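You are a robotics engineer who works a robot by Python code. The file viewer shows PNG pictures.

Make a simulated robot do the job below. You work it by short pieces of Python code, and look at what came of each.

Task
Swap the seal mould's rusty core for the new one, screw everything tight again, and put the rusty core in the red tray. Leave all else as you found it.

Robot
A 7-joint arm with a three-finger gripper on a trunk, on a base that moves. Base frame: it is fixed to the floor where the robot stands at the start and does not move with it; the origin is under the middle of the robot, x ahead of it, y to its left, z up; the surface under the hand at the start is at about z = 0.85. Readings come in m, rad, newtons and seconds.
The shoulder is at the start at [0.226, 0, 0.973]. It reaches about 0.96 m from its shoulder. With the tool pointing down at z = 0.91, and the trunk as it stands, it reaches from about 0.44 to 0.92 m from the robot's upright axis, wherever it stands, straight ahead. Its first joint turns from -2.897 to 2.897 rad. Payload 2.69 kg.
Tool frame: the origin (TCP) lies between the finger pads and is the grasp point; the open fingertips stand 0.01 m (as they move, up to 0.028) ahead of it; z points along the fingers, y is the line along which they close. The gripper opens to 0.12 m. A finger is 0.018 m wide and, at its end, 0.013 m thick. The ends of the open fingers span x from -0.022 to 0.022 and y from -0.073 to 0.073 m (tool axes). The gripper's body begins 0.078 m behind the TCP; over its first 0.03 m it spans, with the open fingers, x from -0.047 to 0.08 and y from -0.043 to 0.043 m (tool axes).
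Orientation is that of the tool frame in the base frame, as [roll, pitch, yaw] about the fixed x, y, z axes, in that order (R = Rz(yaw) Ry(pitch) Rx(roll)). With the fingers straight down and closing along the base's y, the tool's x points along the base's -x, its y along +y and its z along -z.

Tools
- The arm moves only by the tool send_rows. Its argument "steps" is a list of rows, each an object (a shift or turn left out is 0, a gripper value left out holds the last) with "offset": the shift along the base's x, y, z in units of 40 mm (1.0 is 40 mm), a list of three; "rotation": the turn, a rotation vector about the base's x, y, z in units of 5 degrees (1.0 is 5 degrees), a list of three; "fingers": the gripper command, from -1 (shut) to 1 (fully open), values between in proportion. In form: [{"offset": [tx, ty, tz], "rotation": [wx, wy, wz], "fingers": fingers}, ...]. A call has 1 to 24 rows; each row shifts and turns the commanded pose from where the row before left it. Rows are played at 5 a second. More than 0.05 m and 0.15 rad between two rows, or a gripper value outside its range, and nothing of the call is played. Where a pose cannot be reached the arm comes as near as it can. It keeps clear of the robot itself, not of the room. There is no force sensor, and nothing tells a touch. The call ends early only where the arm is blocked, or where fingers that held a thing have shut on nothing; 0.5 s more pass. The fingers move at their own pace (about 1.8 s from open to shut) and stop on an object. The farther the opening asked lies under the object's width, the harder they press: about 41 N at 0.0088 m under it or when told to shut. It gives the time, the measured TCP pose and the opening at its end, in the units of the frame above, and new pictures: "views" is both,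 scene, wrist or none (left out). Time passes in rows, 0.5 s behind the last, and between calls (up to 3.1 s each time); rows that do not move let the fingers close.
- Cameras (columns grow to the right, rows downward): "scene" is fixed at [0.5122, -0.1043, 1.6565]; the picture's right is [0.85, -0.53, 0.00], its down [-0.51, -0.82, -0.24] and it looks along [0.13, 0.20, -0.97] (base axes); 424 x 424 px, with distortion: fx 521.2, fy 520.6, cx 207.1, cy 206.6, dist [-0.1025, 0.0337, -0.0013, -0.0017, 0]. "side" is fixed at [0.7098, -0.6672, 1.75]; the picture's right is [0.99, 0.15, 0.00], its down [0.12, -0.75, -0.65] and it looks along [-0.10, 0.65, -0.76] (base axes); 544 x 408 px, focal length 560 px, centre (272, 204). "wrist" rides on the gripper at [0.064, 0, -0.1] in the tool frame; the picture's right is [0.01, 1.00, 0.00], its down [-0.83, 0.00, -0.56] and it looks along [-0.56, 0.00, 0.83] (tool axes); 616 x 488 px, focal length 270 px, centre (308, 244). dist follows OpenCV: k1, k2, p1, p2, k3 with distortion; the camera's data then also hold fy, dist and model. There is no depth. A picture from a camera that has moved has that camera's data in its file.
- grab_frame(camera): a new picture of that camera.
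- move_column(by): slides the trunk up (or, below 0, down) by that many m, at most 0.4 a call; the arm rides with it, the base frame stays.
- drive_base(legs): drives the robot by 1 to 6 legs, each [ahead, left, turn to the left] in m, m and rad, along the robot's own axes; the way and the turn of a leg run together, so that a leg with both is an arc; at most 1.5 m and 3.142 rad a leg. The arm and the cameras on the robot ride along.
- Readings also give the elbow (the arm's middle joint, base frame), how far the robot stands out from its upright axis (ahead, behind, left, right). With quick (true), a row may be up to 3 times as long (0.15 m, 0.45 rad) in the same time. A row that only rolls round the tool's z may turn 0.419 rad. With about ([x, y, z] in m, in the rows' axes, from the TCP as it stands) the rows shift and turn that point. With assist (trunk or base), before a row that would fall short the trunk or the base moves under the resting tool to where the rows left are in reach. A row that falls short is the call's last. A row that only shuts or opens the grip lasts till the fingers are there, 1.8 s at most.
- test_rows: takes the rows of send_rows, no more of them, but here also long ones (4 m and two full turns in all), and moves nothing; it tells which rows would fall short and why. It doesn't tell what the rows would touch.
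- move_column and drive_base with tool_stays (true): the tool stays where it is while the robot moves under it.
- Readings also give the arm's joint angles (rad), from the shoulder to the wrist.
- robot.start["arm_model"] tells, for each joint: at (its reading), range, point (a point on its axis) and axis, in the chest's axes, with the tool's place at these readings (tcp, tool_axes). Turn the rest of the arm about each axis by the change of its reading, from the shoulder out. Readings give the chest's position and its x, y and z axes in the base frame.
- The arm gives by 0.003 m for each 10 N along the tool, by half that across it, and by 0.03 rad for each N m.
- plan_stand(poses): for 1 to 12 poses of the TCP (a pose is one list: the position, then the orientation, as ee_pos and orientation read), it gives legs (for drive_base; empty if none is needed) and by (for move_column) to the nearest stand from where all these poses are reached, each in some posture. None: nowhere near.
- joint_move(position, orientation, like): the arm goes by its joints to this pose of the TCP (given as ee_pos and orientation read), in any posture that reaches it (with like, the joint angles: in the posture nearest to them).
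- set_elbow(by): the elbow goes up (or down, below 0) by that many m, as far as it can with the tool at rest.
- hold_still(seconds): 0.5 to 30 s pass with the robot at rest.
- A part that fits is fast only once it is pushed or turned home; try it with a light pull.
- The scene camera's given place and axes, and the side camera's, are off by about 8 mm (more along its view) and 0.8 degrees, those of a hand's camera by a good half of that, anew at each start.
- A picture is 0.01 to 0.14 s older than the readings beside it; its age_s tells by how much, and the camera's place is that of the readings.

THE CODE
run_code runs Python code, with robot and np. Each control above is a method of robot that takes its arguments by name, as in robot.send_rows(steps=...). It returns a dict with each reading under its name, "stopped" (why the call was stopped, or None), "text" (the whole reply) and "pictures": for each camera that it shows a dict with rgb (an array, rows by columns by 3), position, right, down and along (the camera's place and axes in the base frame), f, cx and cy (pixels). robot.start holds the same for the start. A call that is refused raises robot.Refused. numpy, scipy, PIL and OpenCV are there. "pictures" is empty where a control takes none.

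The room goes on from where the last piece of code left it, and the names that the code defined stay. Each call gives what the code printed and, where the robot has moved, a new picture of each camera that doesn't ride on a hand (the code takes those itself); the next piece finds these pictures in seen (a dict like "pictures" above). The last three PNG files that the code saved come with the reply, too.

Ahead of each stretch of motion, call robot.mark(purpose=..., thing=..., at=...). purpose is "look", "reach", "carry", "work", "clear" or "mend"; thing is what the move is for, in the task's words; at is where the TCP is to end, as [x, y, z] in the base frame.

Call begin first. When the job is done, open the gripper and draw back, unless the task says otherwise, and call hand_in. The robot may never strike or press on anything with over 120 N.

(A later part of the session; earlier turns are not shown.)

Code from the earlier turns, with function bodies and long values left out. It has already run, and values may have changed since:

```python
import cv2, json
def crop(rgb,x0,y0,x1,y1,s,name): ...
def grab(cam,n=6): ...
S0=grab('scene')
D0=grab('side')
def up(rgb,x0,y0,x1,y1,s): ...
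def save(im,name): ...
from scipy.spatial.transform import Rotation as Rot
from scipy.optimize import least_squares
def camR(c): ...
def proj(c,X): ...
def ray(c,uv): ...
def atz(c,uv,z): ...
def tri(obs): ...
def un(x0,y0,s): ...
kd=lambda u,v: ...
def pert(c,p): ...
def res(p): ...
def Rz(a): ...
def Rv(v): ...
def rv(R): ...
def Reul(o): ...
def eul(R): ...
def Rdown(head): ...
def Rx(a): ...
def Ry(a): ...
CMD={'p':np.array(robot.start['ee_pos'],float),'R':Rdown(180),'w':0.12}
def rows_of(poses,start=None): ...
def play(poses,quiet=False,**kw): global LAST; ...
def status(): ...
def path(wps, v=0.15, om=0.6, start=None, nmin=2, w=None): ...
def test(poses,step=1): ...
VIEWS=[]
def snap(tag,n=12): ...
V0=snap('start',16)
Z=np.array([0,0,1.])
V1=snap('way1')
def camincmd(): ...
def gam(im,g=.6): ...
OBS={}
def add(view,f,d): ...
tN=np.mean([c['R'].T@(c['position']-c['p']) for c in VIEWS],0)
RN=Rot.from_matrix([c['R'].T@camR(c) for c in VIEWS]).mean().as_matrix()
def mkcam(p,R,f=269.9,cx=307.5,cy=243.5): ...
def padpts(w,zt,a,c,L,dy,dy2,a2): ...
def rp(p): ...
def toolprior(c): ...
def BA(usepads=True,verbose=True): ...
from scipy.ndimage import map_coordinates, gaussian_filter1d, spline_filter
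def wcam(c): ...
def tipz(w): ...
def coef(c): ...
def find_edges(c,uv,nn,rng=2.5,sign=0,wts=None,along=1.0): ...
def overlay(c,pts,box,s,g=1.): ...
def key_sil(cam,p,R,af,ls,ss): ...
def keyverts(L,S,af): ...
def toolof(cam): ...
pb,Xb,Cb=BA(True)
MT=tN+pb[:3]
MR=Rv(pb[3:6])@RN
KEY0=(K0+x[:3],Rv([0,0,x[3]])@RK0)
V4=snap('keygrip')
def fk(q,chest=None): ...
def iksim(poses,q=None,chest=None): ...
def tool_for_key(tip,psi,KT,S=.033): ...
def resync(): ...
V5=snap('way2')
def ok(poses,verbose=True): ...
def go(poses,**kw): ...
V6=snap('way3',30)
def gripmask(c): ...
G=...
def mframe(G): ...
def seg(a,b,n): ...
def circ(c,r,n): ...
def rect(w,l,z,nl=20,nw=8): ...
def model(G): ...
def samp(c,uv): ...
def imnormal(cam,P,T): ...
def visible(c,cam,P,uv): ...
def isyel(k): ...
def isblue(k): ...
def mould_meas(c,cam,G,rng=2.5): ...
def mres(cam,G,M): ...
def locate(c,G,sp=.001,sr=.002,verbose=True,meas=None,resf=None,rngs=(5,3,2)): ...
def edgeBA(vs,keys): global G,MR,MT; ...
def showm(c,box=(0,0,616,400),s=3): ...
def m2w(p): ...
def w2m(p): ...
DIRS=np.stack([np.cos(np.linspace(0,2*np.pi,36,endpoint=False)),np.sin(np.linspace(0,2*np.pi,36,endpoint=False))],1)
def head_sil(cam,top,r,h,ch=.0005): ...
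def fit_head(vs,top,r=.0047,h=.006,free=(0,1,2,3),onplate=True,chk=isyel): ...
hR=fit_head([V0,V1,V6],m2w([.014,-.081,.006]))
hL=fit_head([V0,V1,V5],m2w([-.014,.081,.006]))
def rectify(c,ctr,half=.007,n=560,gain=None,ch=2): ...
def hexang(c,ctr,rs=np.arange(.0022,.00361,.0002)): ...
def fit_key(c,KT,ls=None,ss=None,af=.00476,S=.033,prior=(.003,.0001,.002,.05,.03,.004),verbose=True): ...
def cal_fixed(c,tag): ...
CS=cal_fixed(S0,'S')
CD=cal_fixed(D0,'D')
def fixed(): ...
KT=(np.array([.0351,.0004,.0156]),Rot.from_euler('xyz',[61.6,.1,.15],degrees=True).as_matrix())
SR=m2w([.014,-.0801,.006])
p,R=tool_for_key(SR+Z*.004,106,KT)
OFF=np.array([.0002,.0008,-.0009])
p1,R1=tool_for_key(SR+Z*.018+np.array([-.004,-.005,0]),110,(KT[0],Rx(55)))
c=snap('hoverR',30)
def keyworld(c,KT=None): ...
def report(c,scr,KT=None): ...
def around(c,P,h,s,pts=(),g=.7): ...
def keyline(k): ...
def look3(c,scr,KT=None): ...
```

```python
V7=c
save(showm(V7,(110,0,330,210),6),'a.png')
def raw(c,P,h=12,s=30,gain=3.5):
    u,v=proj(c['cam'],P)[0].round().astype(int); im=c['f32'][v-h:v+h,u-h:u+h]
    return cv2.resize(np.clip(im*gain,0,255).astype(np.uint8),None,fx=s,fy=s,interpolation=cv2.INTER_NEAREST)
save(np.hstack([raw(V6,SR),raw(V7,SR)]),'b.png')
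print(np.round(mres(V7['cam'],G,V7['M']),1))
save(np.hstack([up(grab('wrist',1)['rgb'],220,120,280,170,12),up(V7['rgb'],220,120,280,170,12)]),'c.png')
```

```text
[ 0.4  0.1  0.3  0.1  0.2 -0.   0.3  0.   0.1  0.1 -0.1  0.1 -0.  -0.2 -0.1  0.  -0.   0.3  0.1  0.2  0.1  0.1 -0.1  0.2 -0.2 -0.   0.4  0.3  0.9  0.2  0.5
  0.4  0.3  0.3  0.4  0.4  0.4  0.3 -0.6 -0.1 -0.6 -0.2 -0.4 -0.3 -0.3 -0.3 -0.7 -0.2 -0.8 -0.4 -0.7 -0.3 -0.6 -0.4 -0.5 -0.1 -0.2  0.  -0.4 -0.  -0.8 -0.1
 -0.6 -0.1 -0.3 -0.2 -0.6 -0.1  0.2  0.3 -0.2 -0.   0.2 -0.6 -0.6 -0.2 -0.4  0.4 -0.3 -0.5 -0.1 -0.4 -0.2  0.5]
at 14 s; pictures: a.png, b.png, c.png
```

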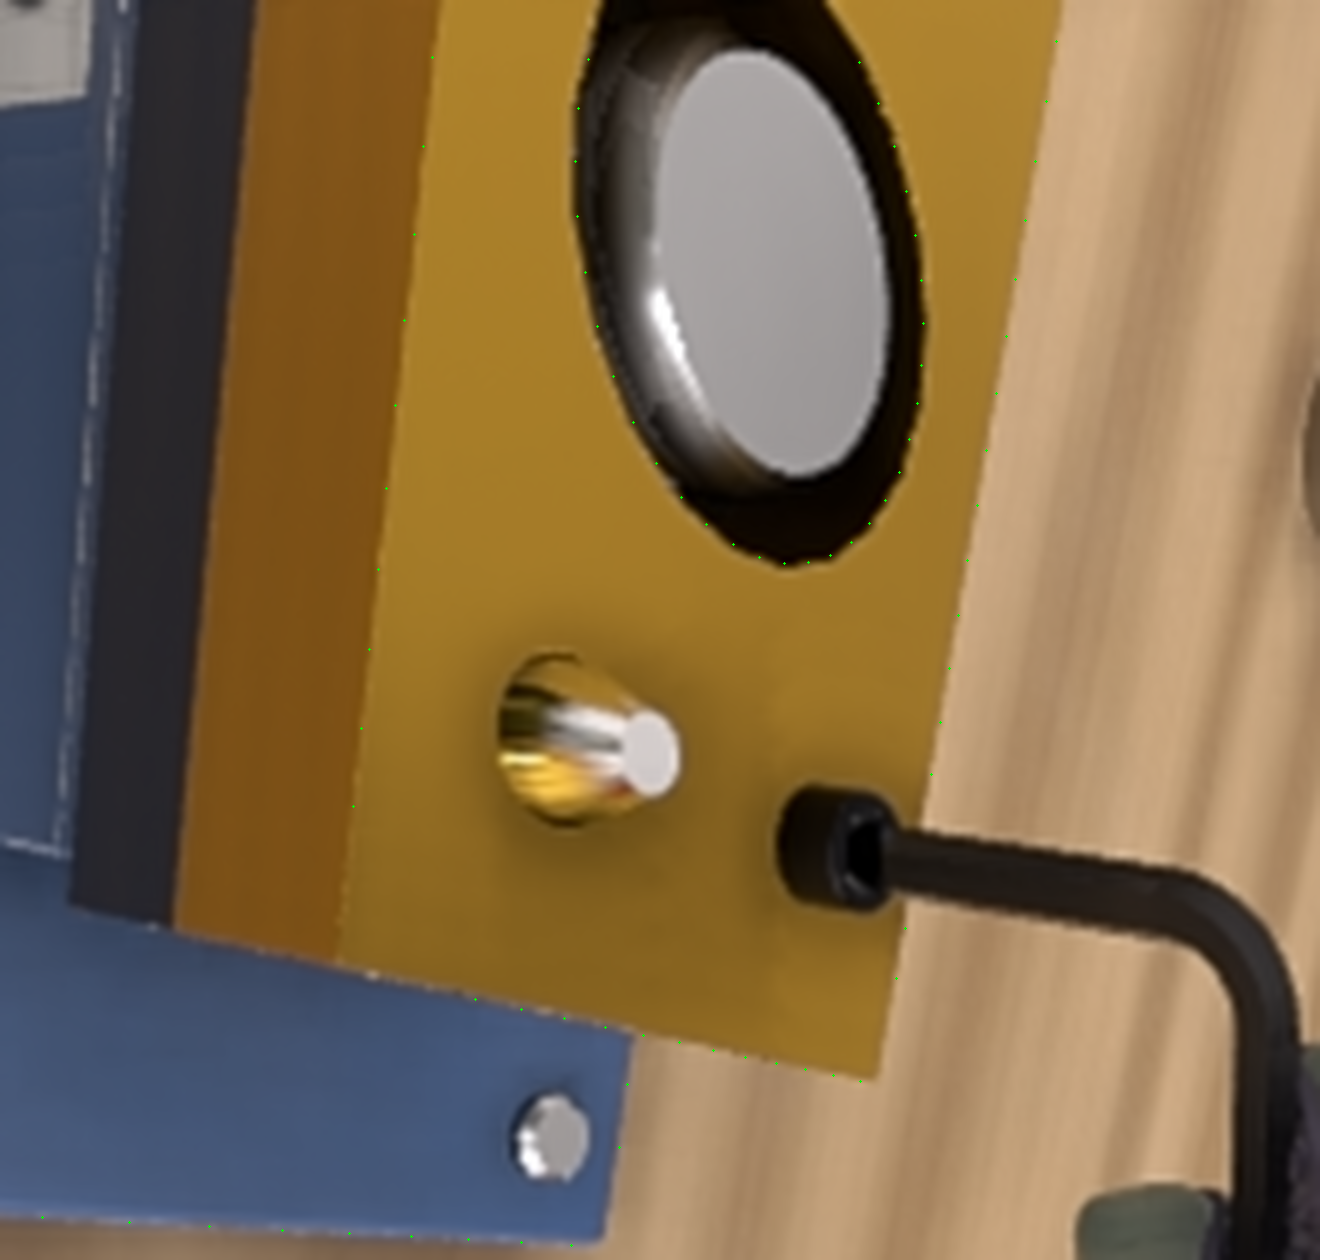

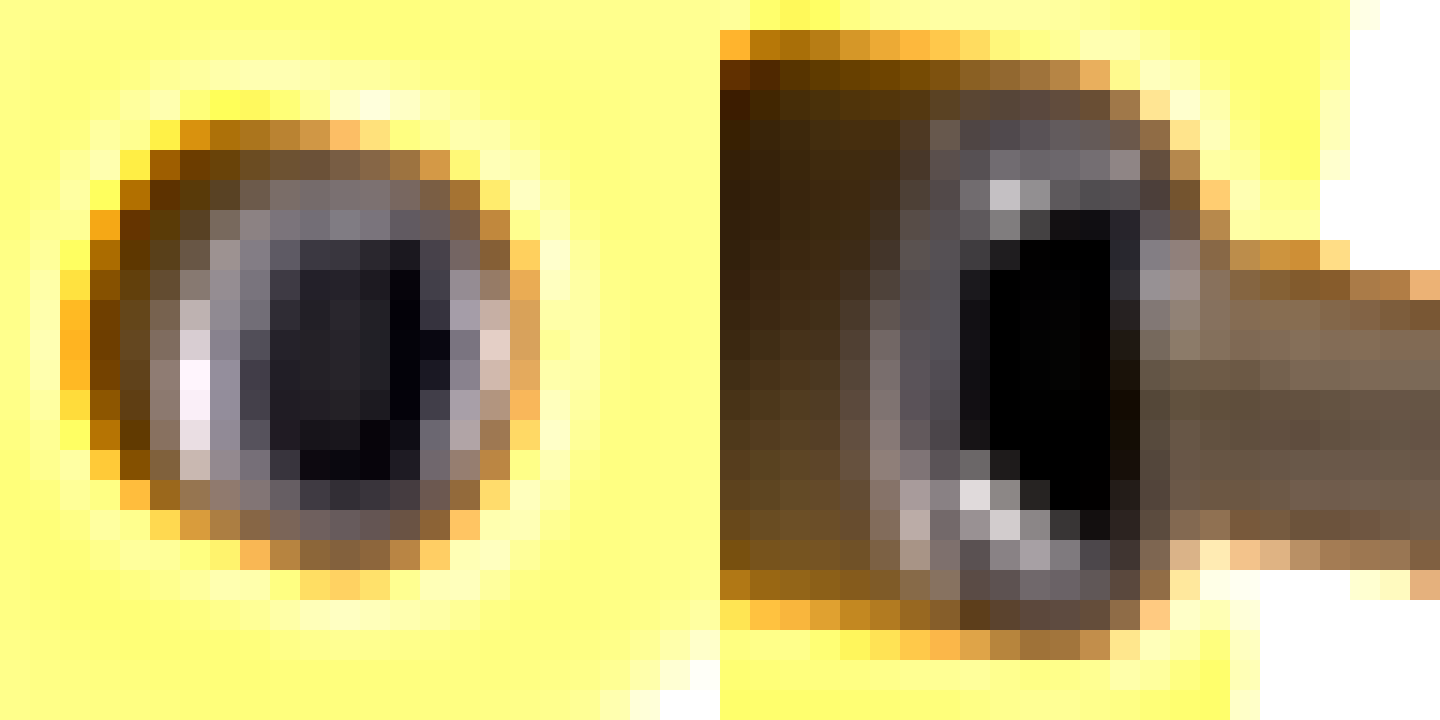

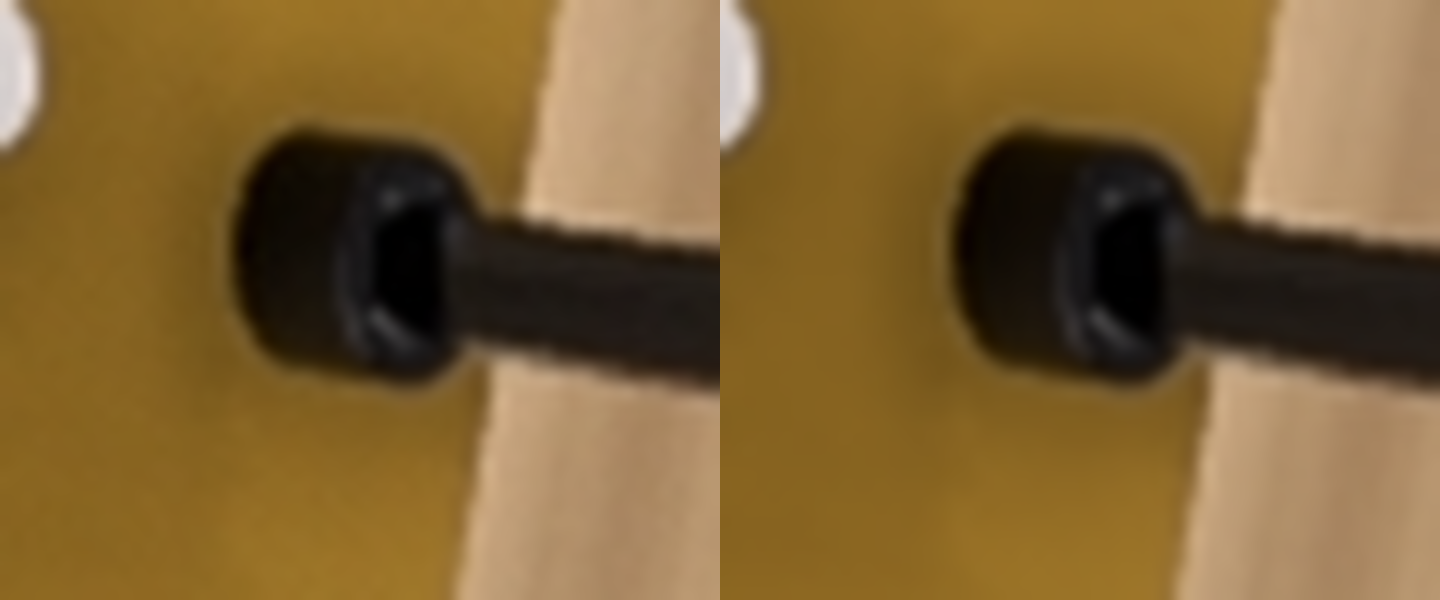

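```python
GAM=2.2
def coefl(c):
    if c.get('spg')!=GAM: c['spl']=[spline_filter((np.clip(c['f32'][...,k],0,255).astype(float)/255)**GAM,3,mode='nearest') for k in range(3)]; c['spg']=GAM
    return c['spl']
def find_edges(c,uv,nn,rng=2.5,sign=0,wts=None,along=1.0):
    t=np.arange(-rng-1,rng+1.001,.1); tt=np.stack([-nn[:,1],nn[:,0]],1); prof=0
    for a in (-along,0,along):
        P=uv[:,None,:]+t[None,:,None]*nn[:,None,:]+a*tt[:,None,:]
        prof=prof+np.stack([map_coordinates(s,[P[...,1],P[...,0]],order=3,prefilter=False,mode='nearest') for s in coefl(c)],-1)/3
    m=np.maximum(prof.mean(1,keepdims=True),.002); prof=prof*(255/GAM*m**(1/GAM-1))
    g=gaussian_filter1d(prof,4,axis=1,order=1,mode='nearest')*10
    if wts is not None: g=g@np.array(wts,float); g=g*sign if sign else abs(g)
    else: g=g.mean(-1)*sign if sign else np.linalg.norm(g,axis=-1)/1.73
    g=g[:,10:-10]; t=t[10:-10]; i=g.argmax(1); ok=(i>0)&(i<len(t)-1); i=np.clip(i,1,len(t)-2); k=np.arange(len(i))
    a,b,d=g[k,i-1],g[k,i],g[k,i+1]; off=t[i]+.1*np.clip(.5*(a-d)/np.minimum(a-2*b+d,-1e-9),-1,1)
    H,Wd=c['f32'].shape[:2]
    ok&=(uv[:,0]>4)&(uv[:,0]<Wd-5)&(uv[:,1]>4)&(uv[:,1]<H-5)
    return uv+off[:,None]*nn,b*ok
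for GAM in (1.6,2.2):
    edgeBA([0,1,5,6,7],['ox','oy','oz','yaw','hw','hl','rr','pitch','bw','bl','bz'])
    hR=fit_head([V0,V1,V6,V7],m2w([.014,-.080,.006])); hL=fit_head([V0,V1,V5],m2w([-.014,.080,.006]))
    for c in (V4,V5,V6,V7): fit_key(c,KT,af=.005)
def hexpts(ctr,af,th,n=6):
    v=[ctr+af/np.sqrt(3)*np.array([np.cos(a),np.sin(a),0]) for a in np.radians(th+np.arange(0,361,60))]
    return np.array([v[i]+(v[i+1]-v[i])*t for i in range(6) for t in np.arange(n)/n])
save(np.vstack([np.hstack([around(c,hR[:3],11,22,[(proj(c['cam'],hexpts(hR[:3],.005,th,10)),(255,0,0))],.45) for th in(30,40,50)]) for c in(V6,V7)]),'a.png')
```

```text
mount [ 0.0667 -0.0058 -0.1048] [ 0.1429  0.3839 -0.1097] pads [0.0094 0.022  0.0279 0.0091 0.013  0.0463 0.0003 0.0019 0.0086]
{'ox': 700.2, 'oy': 0.69, 'oz': 917.53, 'yaw': -158.78, 'hw': 28.09, 'hl': 98.15, 'rr': 18.2, 'pitch': 44.08, 'bw': 55.04, 'bl': 125.18, 'bz': 57.35}
start n 162 rms 0.16 dp [ 0.11 -0.31  0.01] dr [0.02 0.02 0.05] tool-cmd [ 0.69  0.15 -0.23] [-0.02  0.02  0.05]
way1 n 186 rms 0.1 dp [-0.35  0.23  0.27] dr [0.   0.01 0.01] tool-cmd [-0.01  0.8  -0.3 ] [ 0.13 -0.19  0.16]
way2 n 156 rms 0.12 dp [ 0.17  0.3  -0.15] dr [ 0.04  0.   -0.03] tool-cmd [-0.64  0.52 -0.43] [ 0.05  0.01 -0.11]
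way3 n 143 rms 0.15 dp [-0.   -0.03  0.16] dr [ 0.03 -0.04  0.02] tool-cmd [ 0.16  1.35 -0.86] [-0.09 -0.07  0.12]
hoverR n 84 rms 0.22 dp [ 0.02 -0.37 -0.5 ] dr [ 0.04  0.04 -0.03] tool-cmd [-0.57  0.74 -0.3 ] [ 0.09  0.07 -0.03]
head [ 0.7013 -0.0806  0.9236  0.0047] mould mm [ 13.96 -80.08   6.07] n 86 rms 0.1
head [0.6991 0.0821 0.9235 0.0045] mould mm [-13.96  80.21   5.98] n 94 rms 0.07
key [0.0352 0.0005 0.0157] [62.8618 -0.3427  0.4092] af 4.67 tip [ 0.0354 -0.0289  0.0308] n 67 rms 0.46 sd [0.0001 0.0001 0.0006 0.0084 0.0057 0.0012]
key [0.035  0.0005 0.0148] [62.3421  0.4296  0.2617] af 4.86 tip [ 0.0352 -0.0288  0.0301] n 69 rms 0.23 sd [0.0001 0.0001 0.0005 0.0071 0.0049 0.001 ]
key [0.0352 0.0002 0.0131] [60.5235  1.3593  0.0903] af 4.8 tip [ 0.0356 -0.0285  0.0293] n 70 rms 0.3 sd [0.0001 0.0001 0.0006 0.0087 0.0059 0.0011]
key [ 0.037  -0.0001  0.0069] [65.6815  3.9735 -0.0056] af 4.58 tip [ 0.038  -0.0302  0.0205] n 69 rms 0.44 sd [0.0001 0.0001 0.0006 0.0088 0.0051 0.001 ]
mount [ 0.0667 -0.0058 -0.1049] [ 0.1395  0.4122 -0.1138] pads [0.0094 0.022  0.0278 0.0091 0.013  0.0464 0.0003 0.0019 0.0086]
{'ox': 700.13, 'oy': 0.72, 'oz': 917.54, 'yaw': -158.44, 'hw': 28.08, 'hl': 98.18, 'rr': 18.3, 'pitch': 44.08, 'bw': 55.03, 'bl': 125.16, 'bz': 57.29}
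start n 162 rms 0.16 dp [ 0.15 -0.33  0.  ] dr [0.02 0.02 0.06] tool-cmd [ 0.73  0.13 -0.23] [-0.01  0.03  0.06]
way1 n 185 rms 0.1 dp [-0.36  0.24  0.32] dr [0.01 0.03 0.03] tool-cmd [-0.02  0.82 -0.26] [ 0.14 -0.18  0.18]
way2 n 158 rms 0.12 dp [ 0.14  0.29 -0.08] dr [ 0.02 -0.   -0.03] tool-cmd [-0.66  0.52 -0.36] [ 0.04  0.   -0.11]
way3 n 142 rms 0.15 dp [-0.04 -0.05  0.17] dr [ 0.02 -0.03  0.  ] tool-cmd [ 0.12  1.32 -0.85] [-0.1  -0.06  0.1 ]
hoverR n 84 rms 0.2 dp [ 0.06 -0.37 -0.56] dr [ 0.05  0.03 -0.02] tool-cmd [-0.53  0.74 -0.36] [ 0.1   0.07 -0.02]
head [ 0.7013 -0.0806  0.9236  0.0048] mould mm [ 13.94 -80.12   6.04] n 83 rms 0.09
head [0.699  0.0821 0.9235 0.0047] mould mm [-13.97  80.18   6.  ] n 95 rms 0.08
key [0.0353 0.0006 0.0167] [63.6093 -0.9532  0.4595] af 4.91 tip [ 0.0353 -0.029   0.0313] n 68 rms 0.62 sd [0.0001 0.0001 0.0007 0.01   0.007  0.0013]
key [0.035  0.0005 0.0146] [62.4544  0.4907  0.2784] af 4.92 tip [ 0.0353 -0.0288  0.0299] n 69 rms 0.23 sd [0.0001 0.0001 0.0005 0.0071 0.0048 0.0011]
key [0.0352 0.0002 0.013 ] [60.6171  1.3726  0.0903] af 4.85 tip [ 0.0356 -0.0286  0.0292] n 70 rms 0.3 sd [0.0001 0.0001 0.0006 0.0086 0.0058 0.0011]
key [0.0349 0.0003 0.0148] [61.4289  0.4501  0.1701] af 4.98 tip [ 0.0351 -0.0287  0.0306] n 69 rms 0.18 sd [0.0001 0.0001 0.0005 0.0076 0.0047 0.0011]
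at 14 s; pictures: a.png
```

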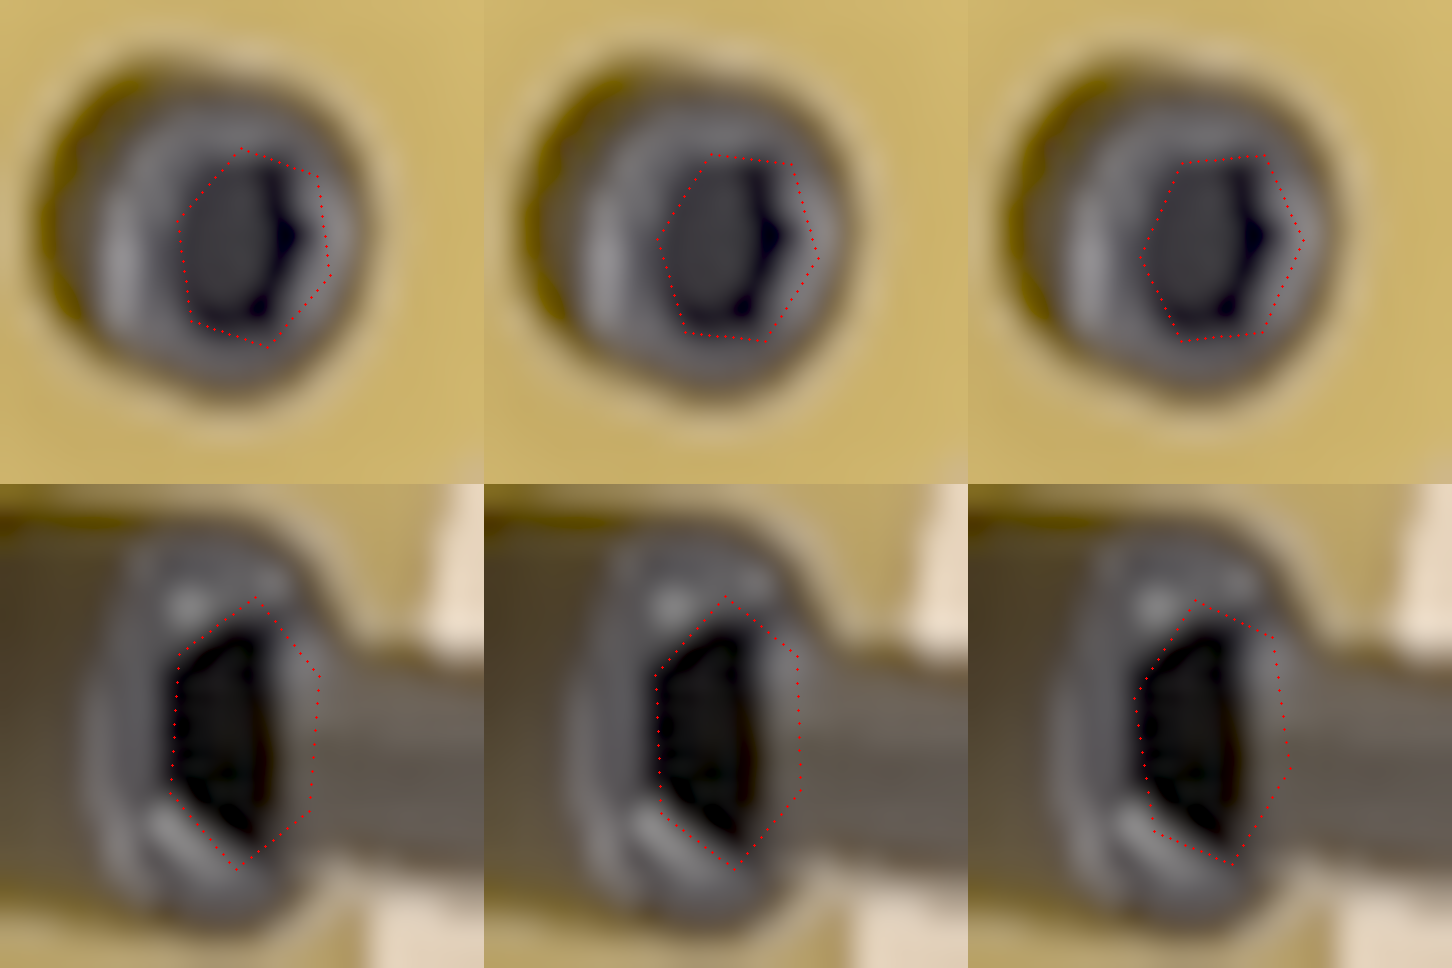

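```python
CS=cal_fixed(S0,'S'); CD=cal_fixed(D0,'D'); S0['cam']=CS; D0['cam']=CD
fit_head([S0],m2w([.014,-.080,.006]),free=(0,1,3)); fit_head([D0],m2w([.014,-.080,.006]),free=(0,1,3))
SR=m2w([.01396,-.08012,.006]); SL=m2w([-.01396,.08016,.006])
def keypts(cam,p,R,ls,ss,af=.005,S=.033,L=.092):
    P,N=key_sil(cam,p,R,af,ls,ss); kvx=proj(cam,p+keyverts(L,S,af)@R.T); PP=[];NN=[]
    for h,inner in((kvx[:6],[-.088,0,0]),(kvx[6:],[0,0,S-.004])):
        d=h.mean(0)-proj(cam,p+R@inner)[0]; d/=np.linalg.norm(d)
        for i in range(6):
            a,b=h[i],h[(i+1)%6]; n=np.array([-(b-a)[1],(b-a)[0]]); n/=np.linalg.norm(n); m=(a+b)/2; n*=np.sign(n@(m-h.mean(0)))
            PP.append(m); NN.append(n*(n@d>.55))
    return np.vstack([P,PP]),np.vstack([N,NN])
def fit_key3(c,KT,spec,prior=(.003,.0003,.002,.02,.02,.004),ends=(1,0),rngs=(2.5,2,1.5)):
    # spec: list of (picture, long-arm stations, short-arm stations)
    tp,tR=c['tool']; x=np.zeros(6)
    pose=lambda x:(KT[0]+x[:3],Rv(x[3:6])@KT[1])
    def pts(x,q,ls,ss): p,R=pose(x); return keypts(q['cam'],tp+tR@p,tR@R,ls,ss)
    for rng in rngs:
        E=[]
        for q,ls,ss in spec:
            P,N=pts(x,q,ls,ss); Q,g=find_edges(q,P,N,rng,1,along=.4); g=(g>4)&(np.linalg.norm(N,axis=1)>0)
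            if q is not c or not ends[0]: g[-12:-6]=False
            if q is not c or not ends[1]: g[-6:]=False
            n=len(g)-12; both=g[:n].reshape(-1,2).all(1); g[:n]=np.repeat(both,2)
            E.append((Q,N,g))
        parts=lambda x:[((pts(x,*sp)[0]-Q)*N).sum(1)[g] for sp,(Q,N,g) in zip(spec,E)]
        s=least_squares(lambda x:np.r_[np.concatenate(parts(x))/.3,x/prior],x,loss='soft_l1',x_scale=.001); x=s.x
    p,R=pose(x); c['KT']=(p,R); c.pop('mask',None)
    print('key',p,Rot.from_matrix(R).as_euler('xyz',degrees=True),'tip',p+R[:,2]*.033,[(len(r),round(float(np.sqrt((r**2).mean())),2)) for r in parts(x) if len(r)])
    return p,R
ar=lambda a,b,d=1:np.arange(a,b+.01,d)/1e3
a,b=fixed()
spec=[(V7,np.r_[ar(9,12),ar(75,89,2)],ar(11,29)),(a,np.r_[ar(8,11),ar(66,88,1.5)],[]),(b,ar(62,88,1.5),[])]
for sp,e in((spec,(1,0)),(spec,(0,0)),(spec[:2],(0,0)),(spec[::2],(0,0))):
    fit_key3(V7,KT,sp,ends=e); report(V7,SR)
fit_key3(V7,KT,spec,ends=(0,0)); look3(V7,SR)
```

```text
S [-0.0007  0.001  -0.0059  0.0111  0.0051 -0.0052] 260 0.12054798569950638
D [ 0.0007 -0.0024 -0.002  -0.0037 -0.0016 -0.0002] 235 0.14819468817901957
head [ 0.7014 -0.0804  0.9235  0.0048] mould mm [ 14.01 -79.94   6.  ] n 36 rms 0.08
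head [ 0.7013 -0.0807  0.9235  0.0047] mould mm [ 14.02 -80.19   6.  ] n 36 rms 0.1
key [0.0346 0.0003 0.0158] [61.2578  0.5237  0.1225] tip [ 0.0348 -0.0287  0.0317] [(64, 0.25), (38, 0.14), (36, 0.33)]
tip-screw mm [-0.16 -0.29  3.87] psi 106.4 lean deg [0.21 0.36]
key [0.0347 0.0003 0.0157] [61.651   0.6722  0.1234] tip [ 0.0349 -0.0288  0.0313] [(62, 0.18), (38, 0.14), (36, 0.32)]
tip-screw mm [-0.52 -0.29  3.93] psi 106.5 lean deg [-0.19  0.32]
key [0.0347 0.0003 0.0155] [61.7618  0.6461  0.1251] tip [ 0.035  -0.0288  0.0312] [(62, 0.18), (38, 0.11)]
tip-screw mm [-0.68 -0.3   3.97] psi 106.5 lean deg [-0.29  0.28]
key [0.0345 0.0003 0.0166] [61.1501  0.139   0.1497] tip [ 0.0346 -0.0286  0.0325] [(62, 0.19), (36, 0.26)]
tip-screw mm [ 0.67 -0.32  3.53] psi 106.0 lean deg [0.36 0.24]
key [0.0347 0.0003 0.0157] [61.651   0.6722  0.1234] tip [ 0.0349 -0.0288  0.0313] [(62, 0.18), (38, 0.14), (36, 0.32)]
at 14 s; pictures: b.png, a.png
```

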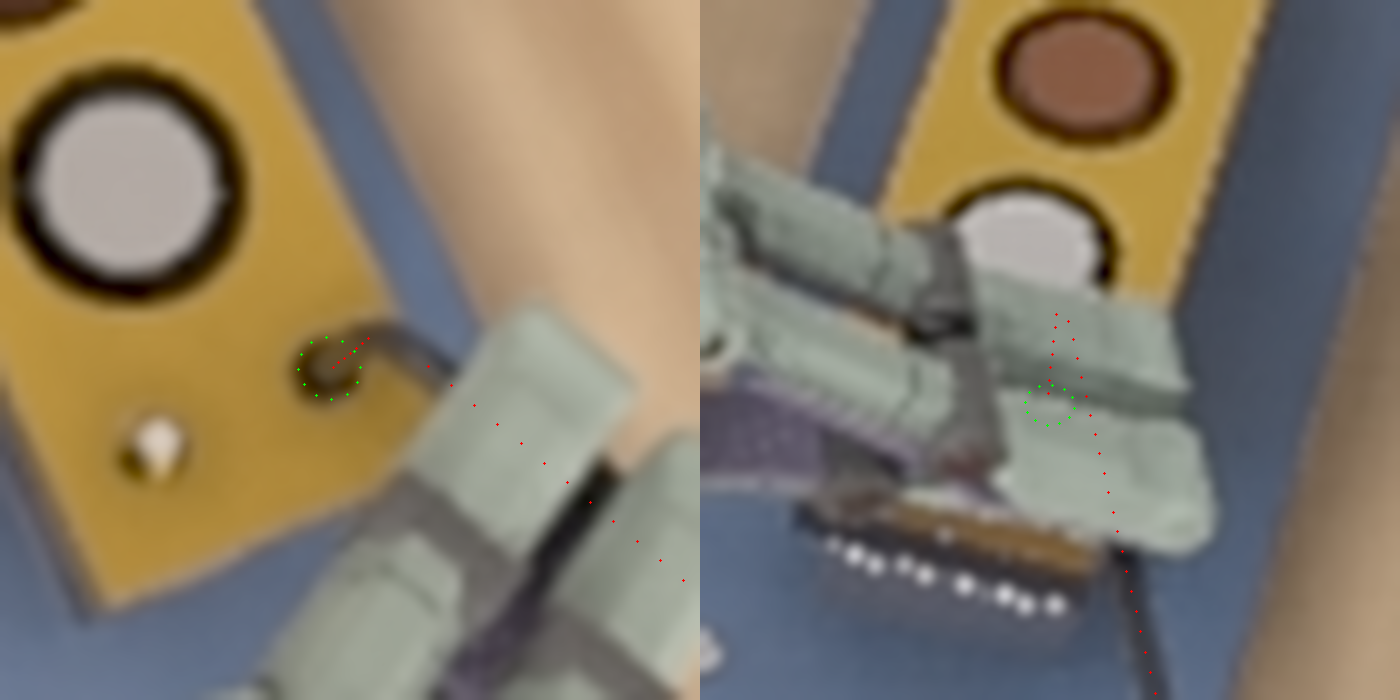

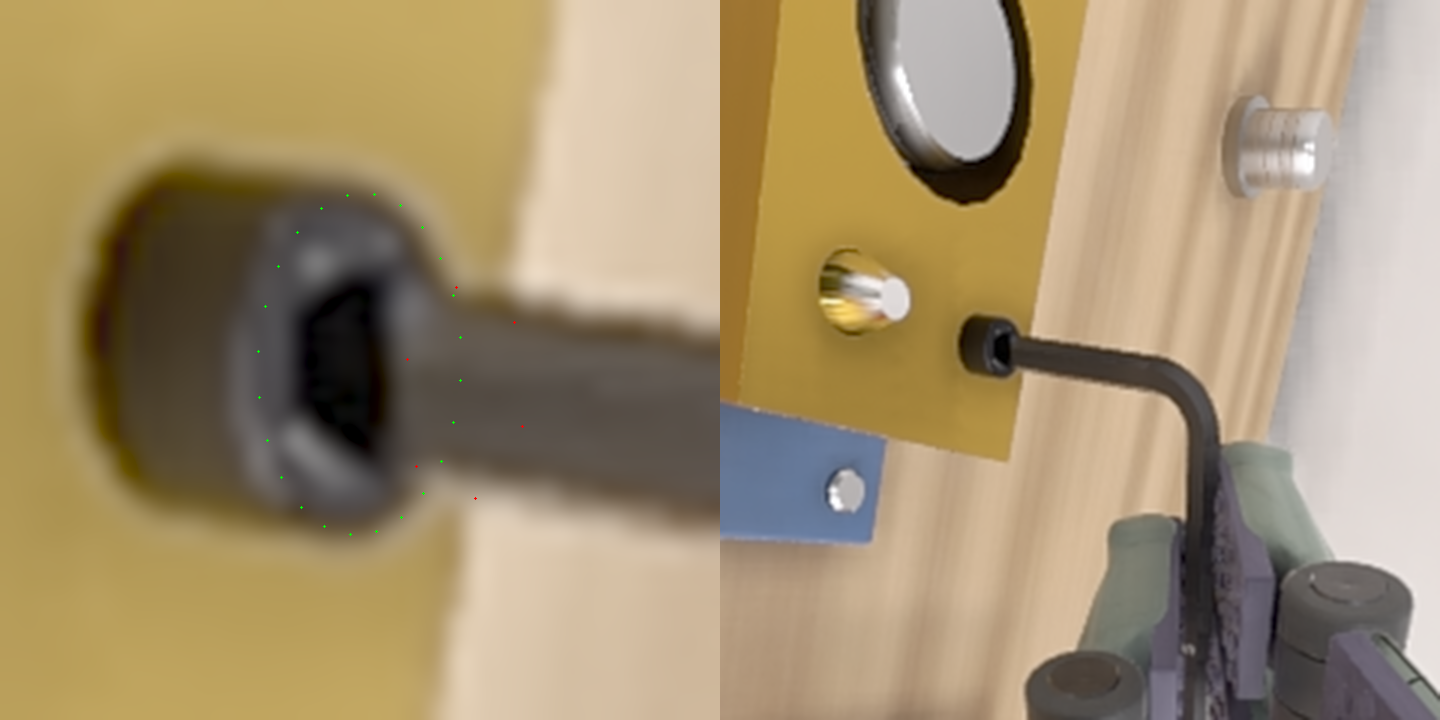

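```python
KT=(np.array([.0346,.0003,.0158]),Rot.from_euler('xyz',[61.4,.5,.12],degrees=True).as_matrix())
def setoff(c):
    global OFF,OFFR
    OFF=c['tool'][0]-c['cmd']['p']; OFFR=c['tool'][1]@c['cmd']['R'].T
def kcmd(tip,psi,KT_=None,w=None):
    p,R=tool_for_key(tip,psi,KT_ or KT); return p-OFF,OFFR.T@R,w
setoff(V7)
pp=[kcmd(SR+Z*z,s) for z,s in[(.0025,104),(.001,102),(0,102),(-.001,102),(-.002,102),(-.003,102),(-.0035,102)]]
robot.mark(purpose='work',thing='hex key into the right screw',at=[float(x) for x in pp[-1][0]])
go(pp)
c=snap('inR',20); c['KT']=KT; locate(c,G); report(c,SR,KT)
a,b=fixed(); fit_key3(c,KT,[(c,np.r_[ar(9,12),ar(75,89,2)],ar(11,24)),(a,np.r_[ar(8,11),ar(66,88,1.5)],[]),(b,ar(62,88,1.5),[])],ends=(0,0)); report(c,SR); look3(c,SR)
```

```text
t 15.7 pos [0.6943, -0.1162, 0.9623] dp mm [-0.7  1.8  1.4] dR deg [ 0.75 -0.26  0.18] w 0.0051 q [-0.763, 2.028, 1.389, 2.4, 2.155, 1.696, 2.824] chest [0.1266, -0.0005, 0.9731]
view 8 inR cam in tool [ 0.0625  0.0012 -0.0995]
inR n 83 rms 0.23 dp [-1.08  0.14  0.41] dr [-0.18  0.05 -0.  ] tool-cmd [-1.24  1.74  2.76] [ 0.56 -0.2   0.24]
tip-screw mm [-0.7   1.36 -0.06] psi 102.3 lean deg [0.26 0.47]
key [0.0348 0.0004 0.0152] [61.5642  0.5961  0.321 ] tip [ 0.0351 -0.0287  0.0309] [(52, 0.17), (36, 0.17), (28, 0.26)]
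tip-screw mm [-1.36  1.57  0.28] psi 102.3 lean deg [0.06 0.65]
at 16 s; pictures: scene, side, b.png, a.png
```

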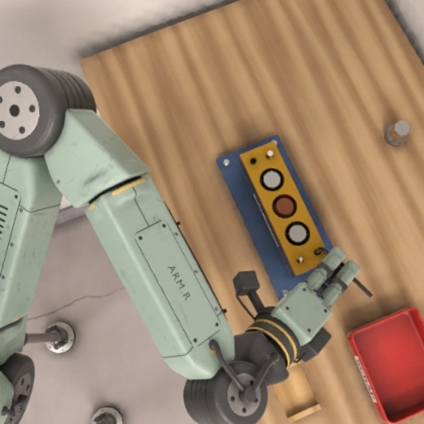

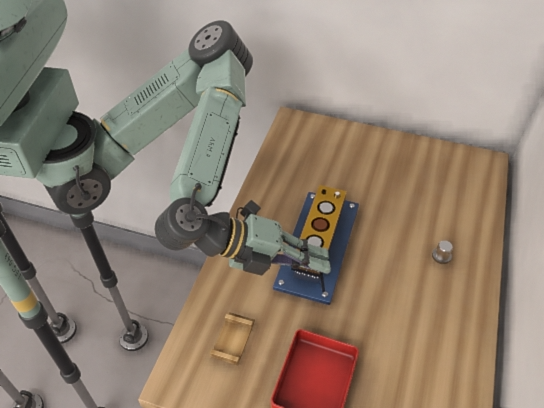

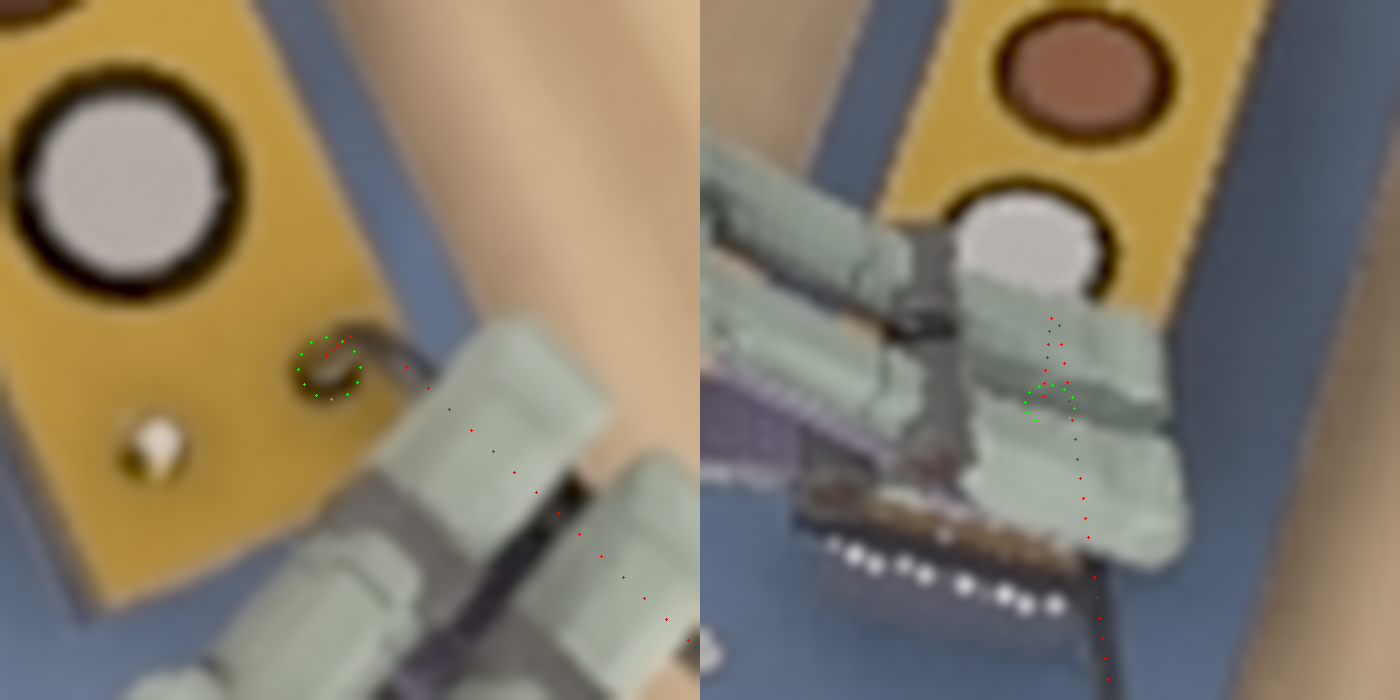

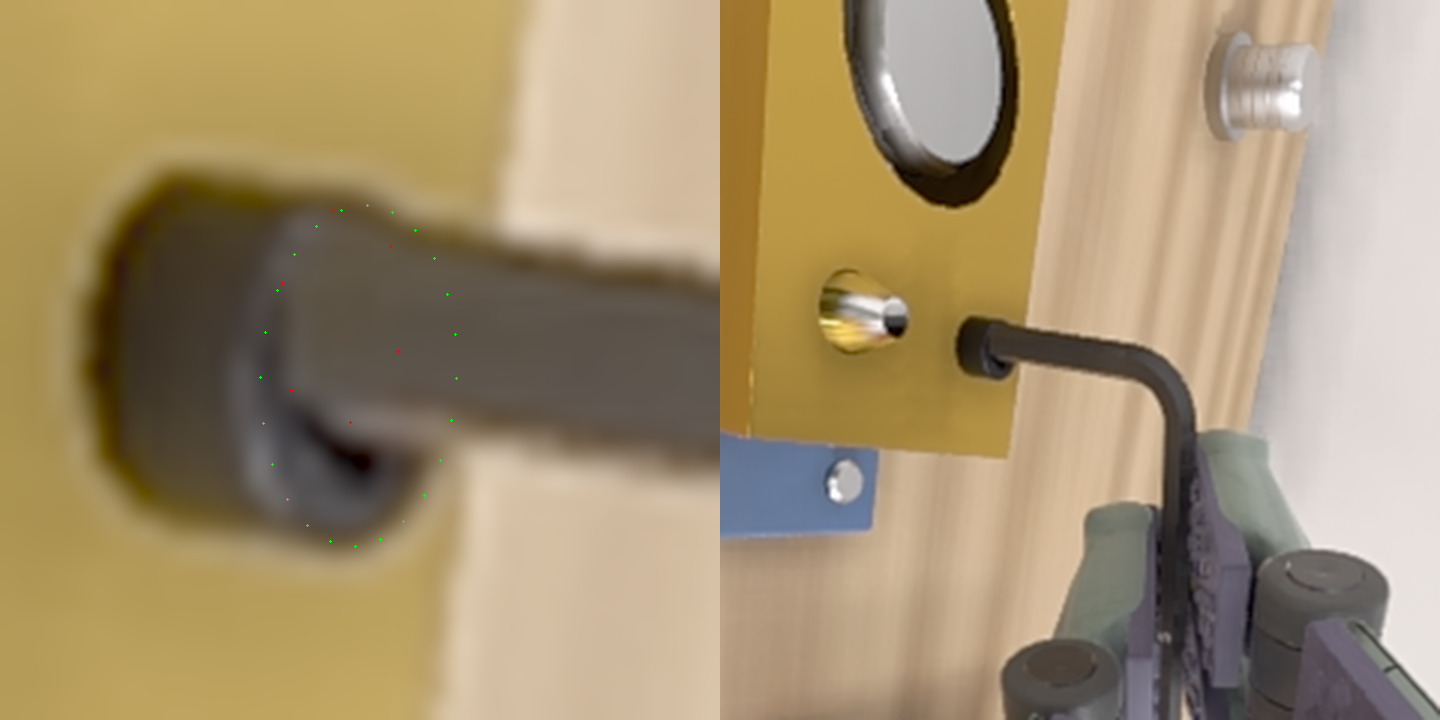

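```python
def nudge(steps,**kw):
    # steps: cumulative (dx,dy,dz in mm, turn in deg about the key's short arm[, opening])
    ax=CMD['p']+CMD['R']@KT[0]; out=[]
    for s in steps:
        Rr=Rz(s[3] if len(s)>3 else 0); out.append((ax+Rr@(CMD['p']-ax)+np.array(s[:3])/1e3,Rr@CMD['R'],s[4] if len(s)>4 else None))
    return go(out,**kw)
def check(tag,scr,n=16):
    c=snap(tag,n); c['KT']=KT; locate(c,G); report(c,scr,KT); look3(c,scr,KT); return c
robot.mark(purpose='work',thing='hex key into the right screw',at=[float(x) for x in CMD['p']])
nudge([(.4,-.6,1.8),(.8,-1.2,2),(1.1,-1.7,2)])
c=check('inR2',SR)
```

```text
t 16.6 pos [0.6946, -0.1189, 0.9625] dp mm [-1.5  0.8 -0.4] dR deg [0.33 0.06 0.29] w 0.0051 q [-0.759, 2.028, 1.389, 2.395, 2.152, 1.693, 2.822] chest [0.1269, -0.0005, 0.9729]
view 9 inR2 cam in tool [ 0.0641  0.0009 -0.0987]
inR2 n 84 rms 0.19 dp [-0.27  0.36 -0.12] dr [-0.06  0.02  0.  ] tool-cmd [-1.13  1.82  0.1 ] [0.34 0.07 0.3 ]
tip-screw mm [ 0.29 -0.41 -0.89] psi 102.3 lean deg [0.   0.24]
at 17 s; pictures: scene, side, b.png, a.png
```

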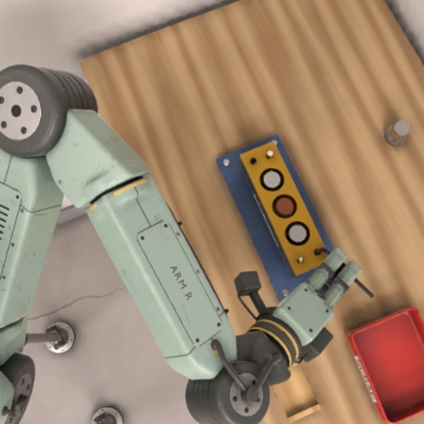

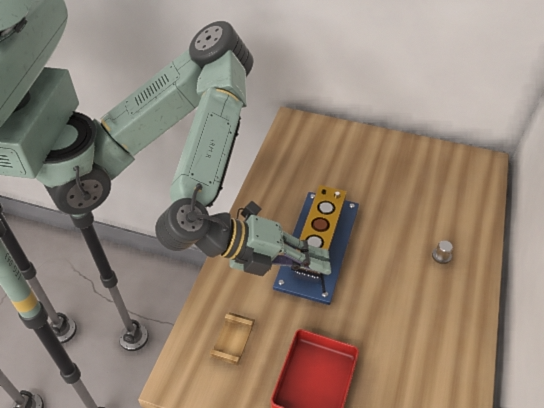

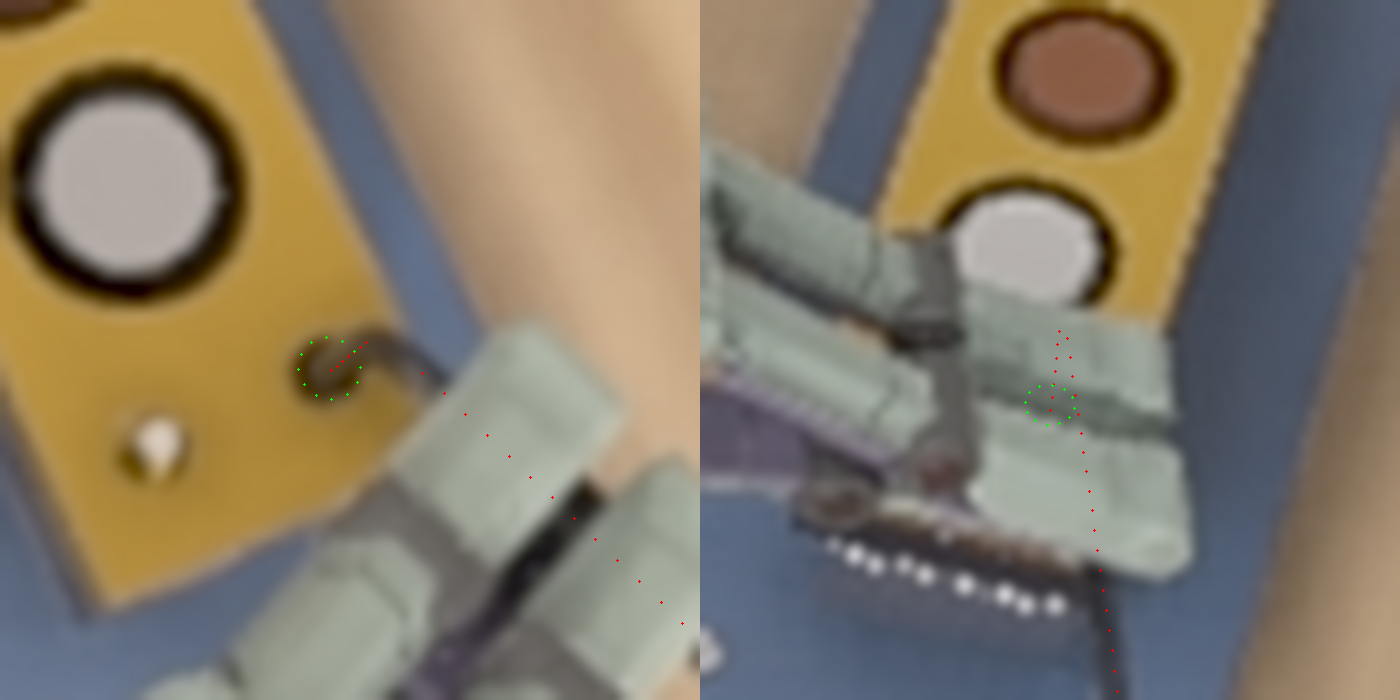

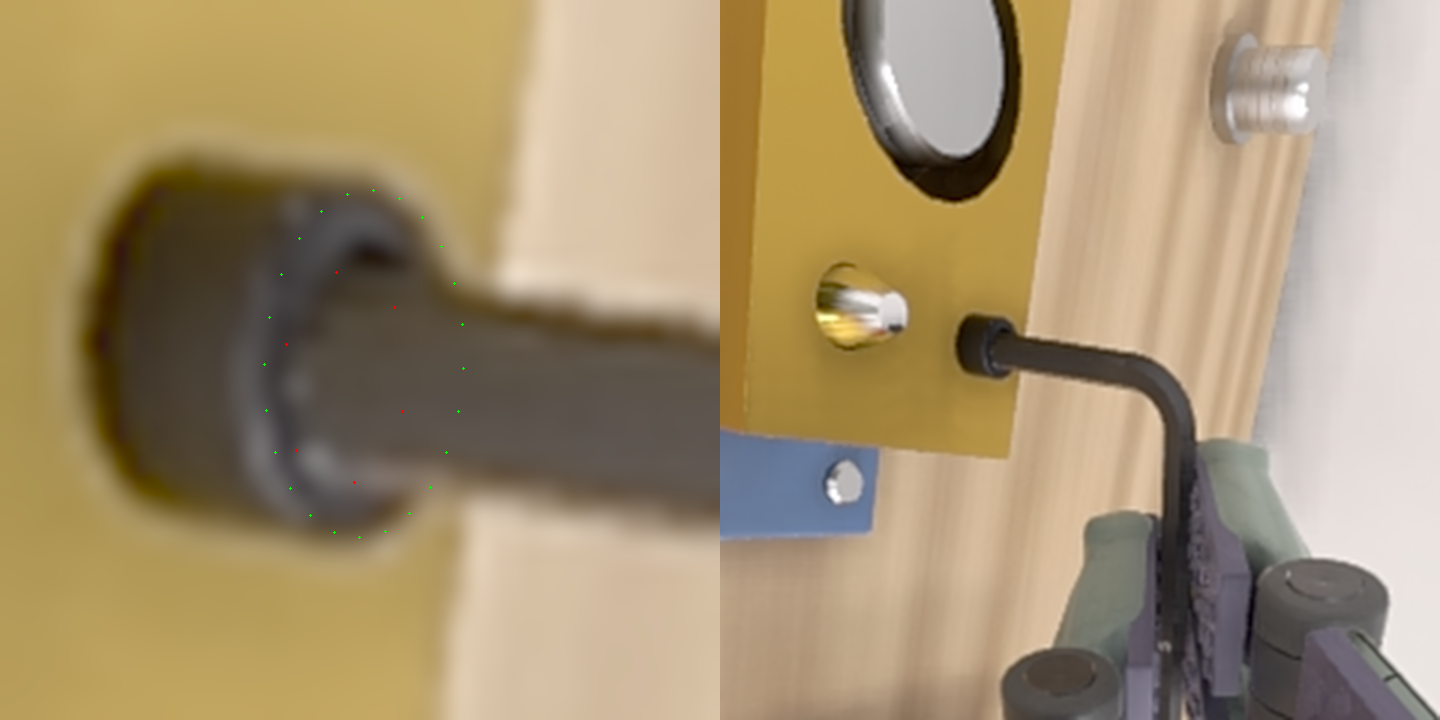

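```python
nudge([(0,.1,-1),(0,.2,-2),(0,.2,-3),(0,.2,-3.6)])
c=check('inR3',SR)
```

```text
t 17.6 pos [0.6952, -0.1194, 0.9622] dp mm [-0.9  0.1  2.9] dR deg [ 0.73 -0.15  0.18] w 0.0051 q [-0.757, 2.03, 1.396, 2.396, 2.159, 1.695, 2.82] chest [0.1267, -0.0005, 0.9731]
view 10 inR3 cam in tool [ 0.0649  0.0006 -0.099 ]
inR3 n 82 rms 0.2 dp [-0.84  0.59 -0.33] dr [-0.1   0.    0.03] tool-cmd [-1.35  1.64  3.21] [ 0.64 -0.19  0.22]
tip-screw mm [ 0.3  -0.19 -1.16] psi 102.2 lean deg [0.25 0.54]
at 18 s; pictures: scene, side, b.png, a.png
```

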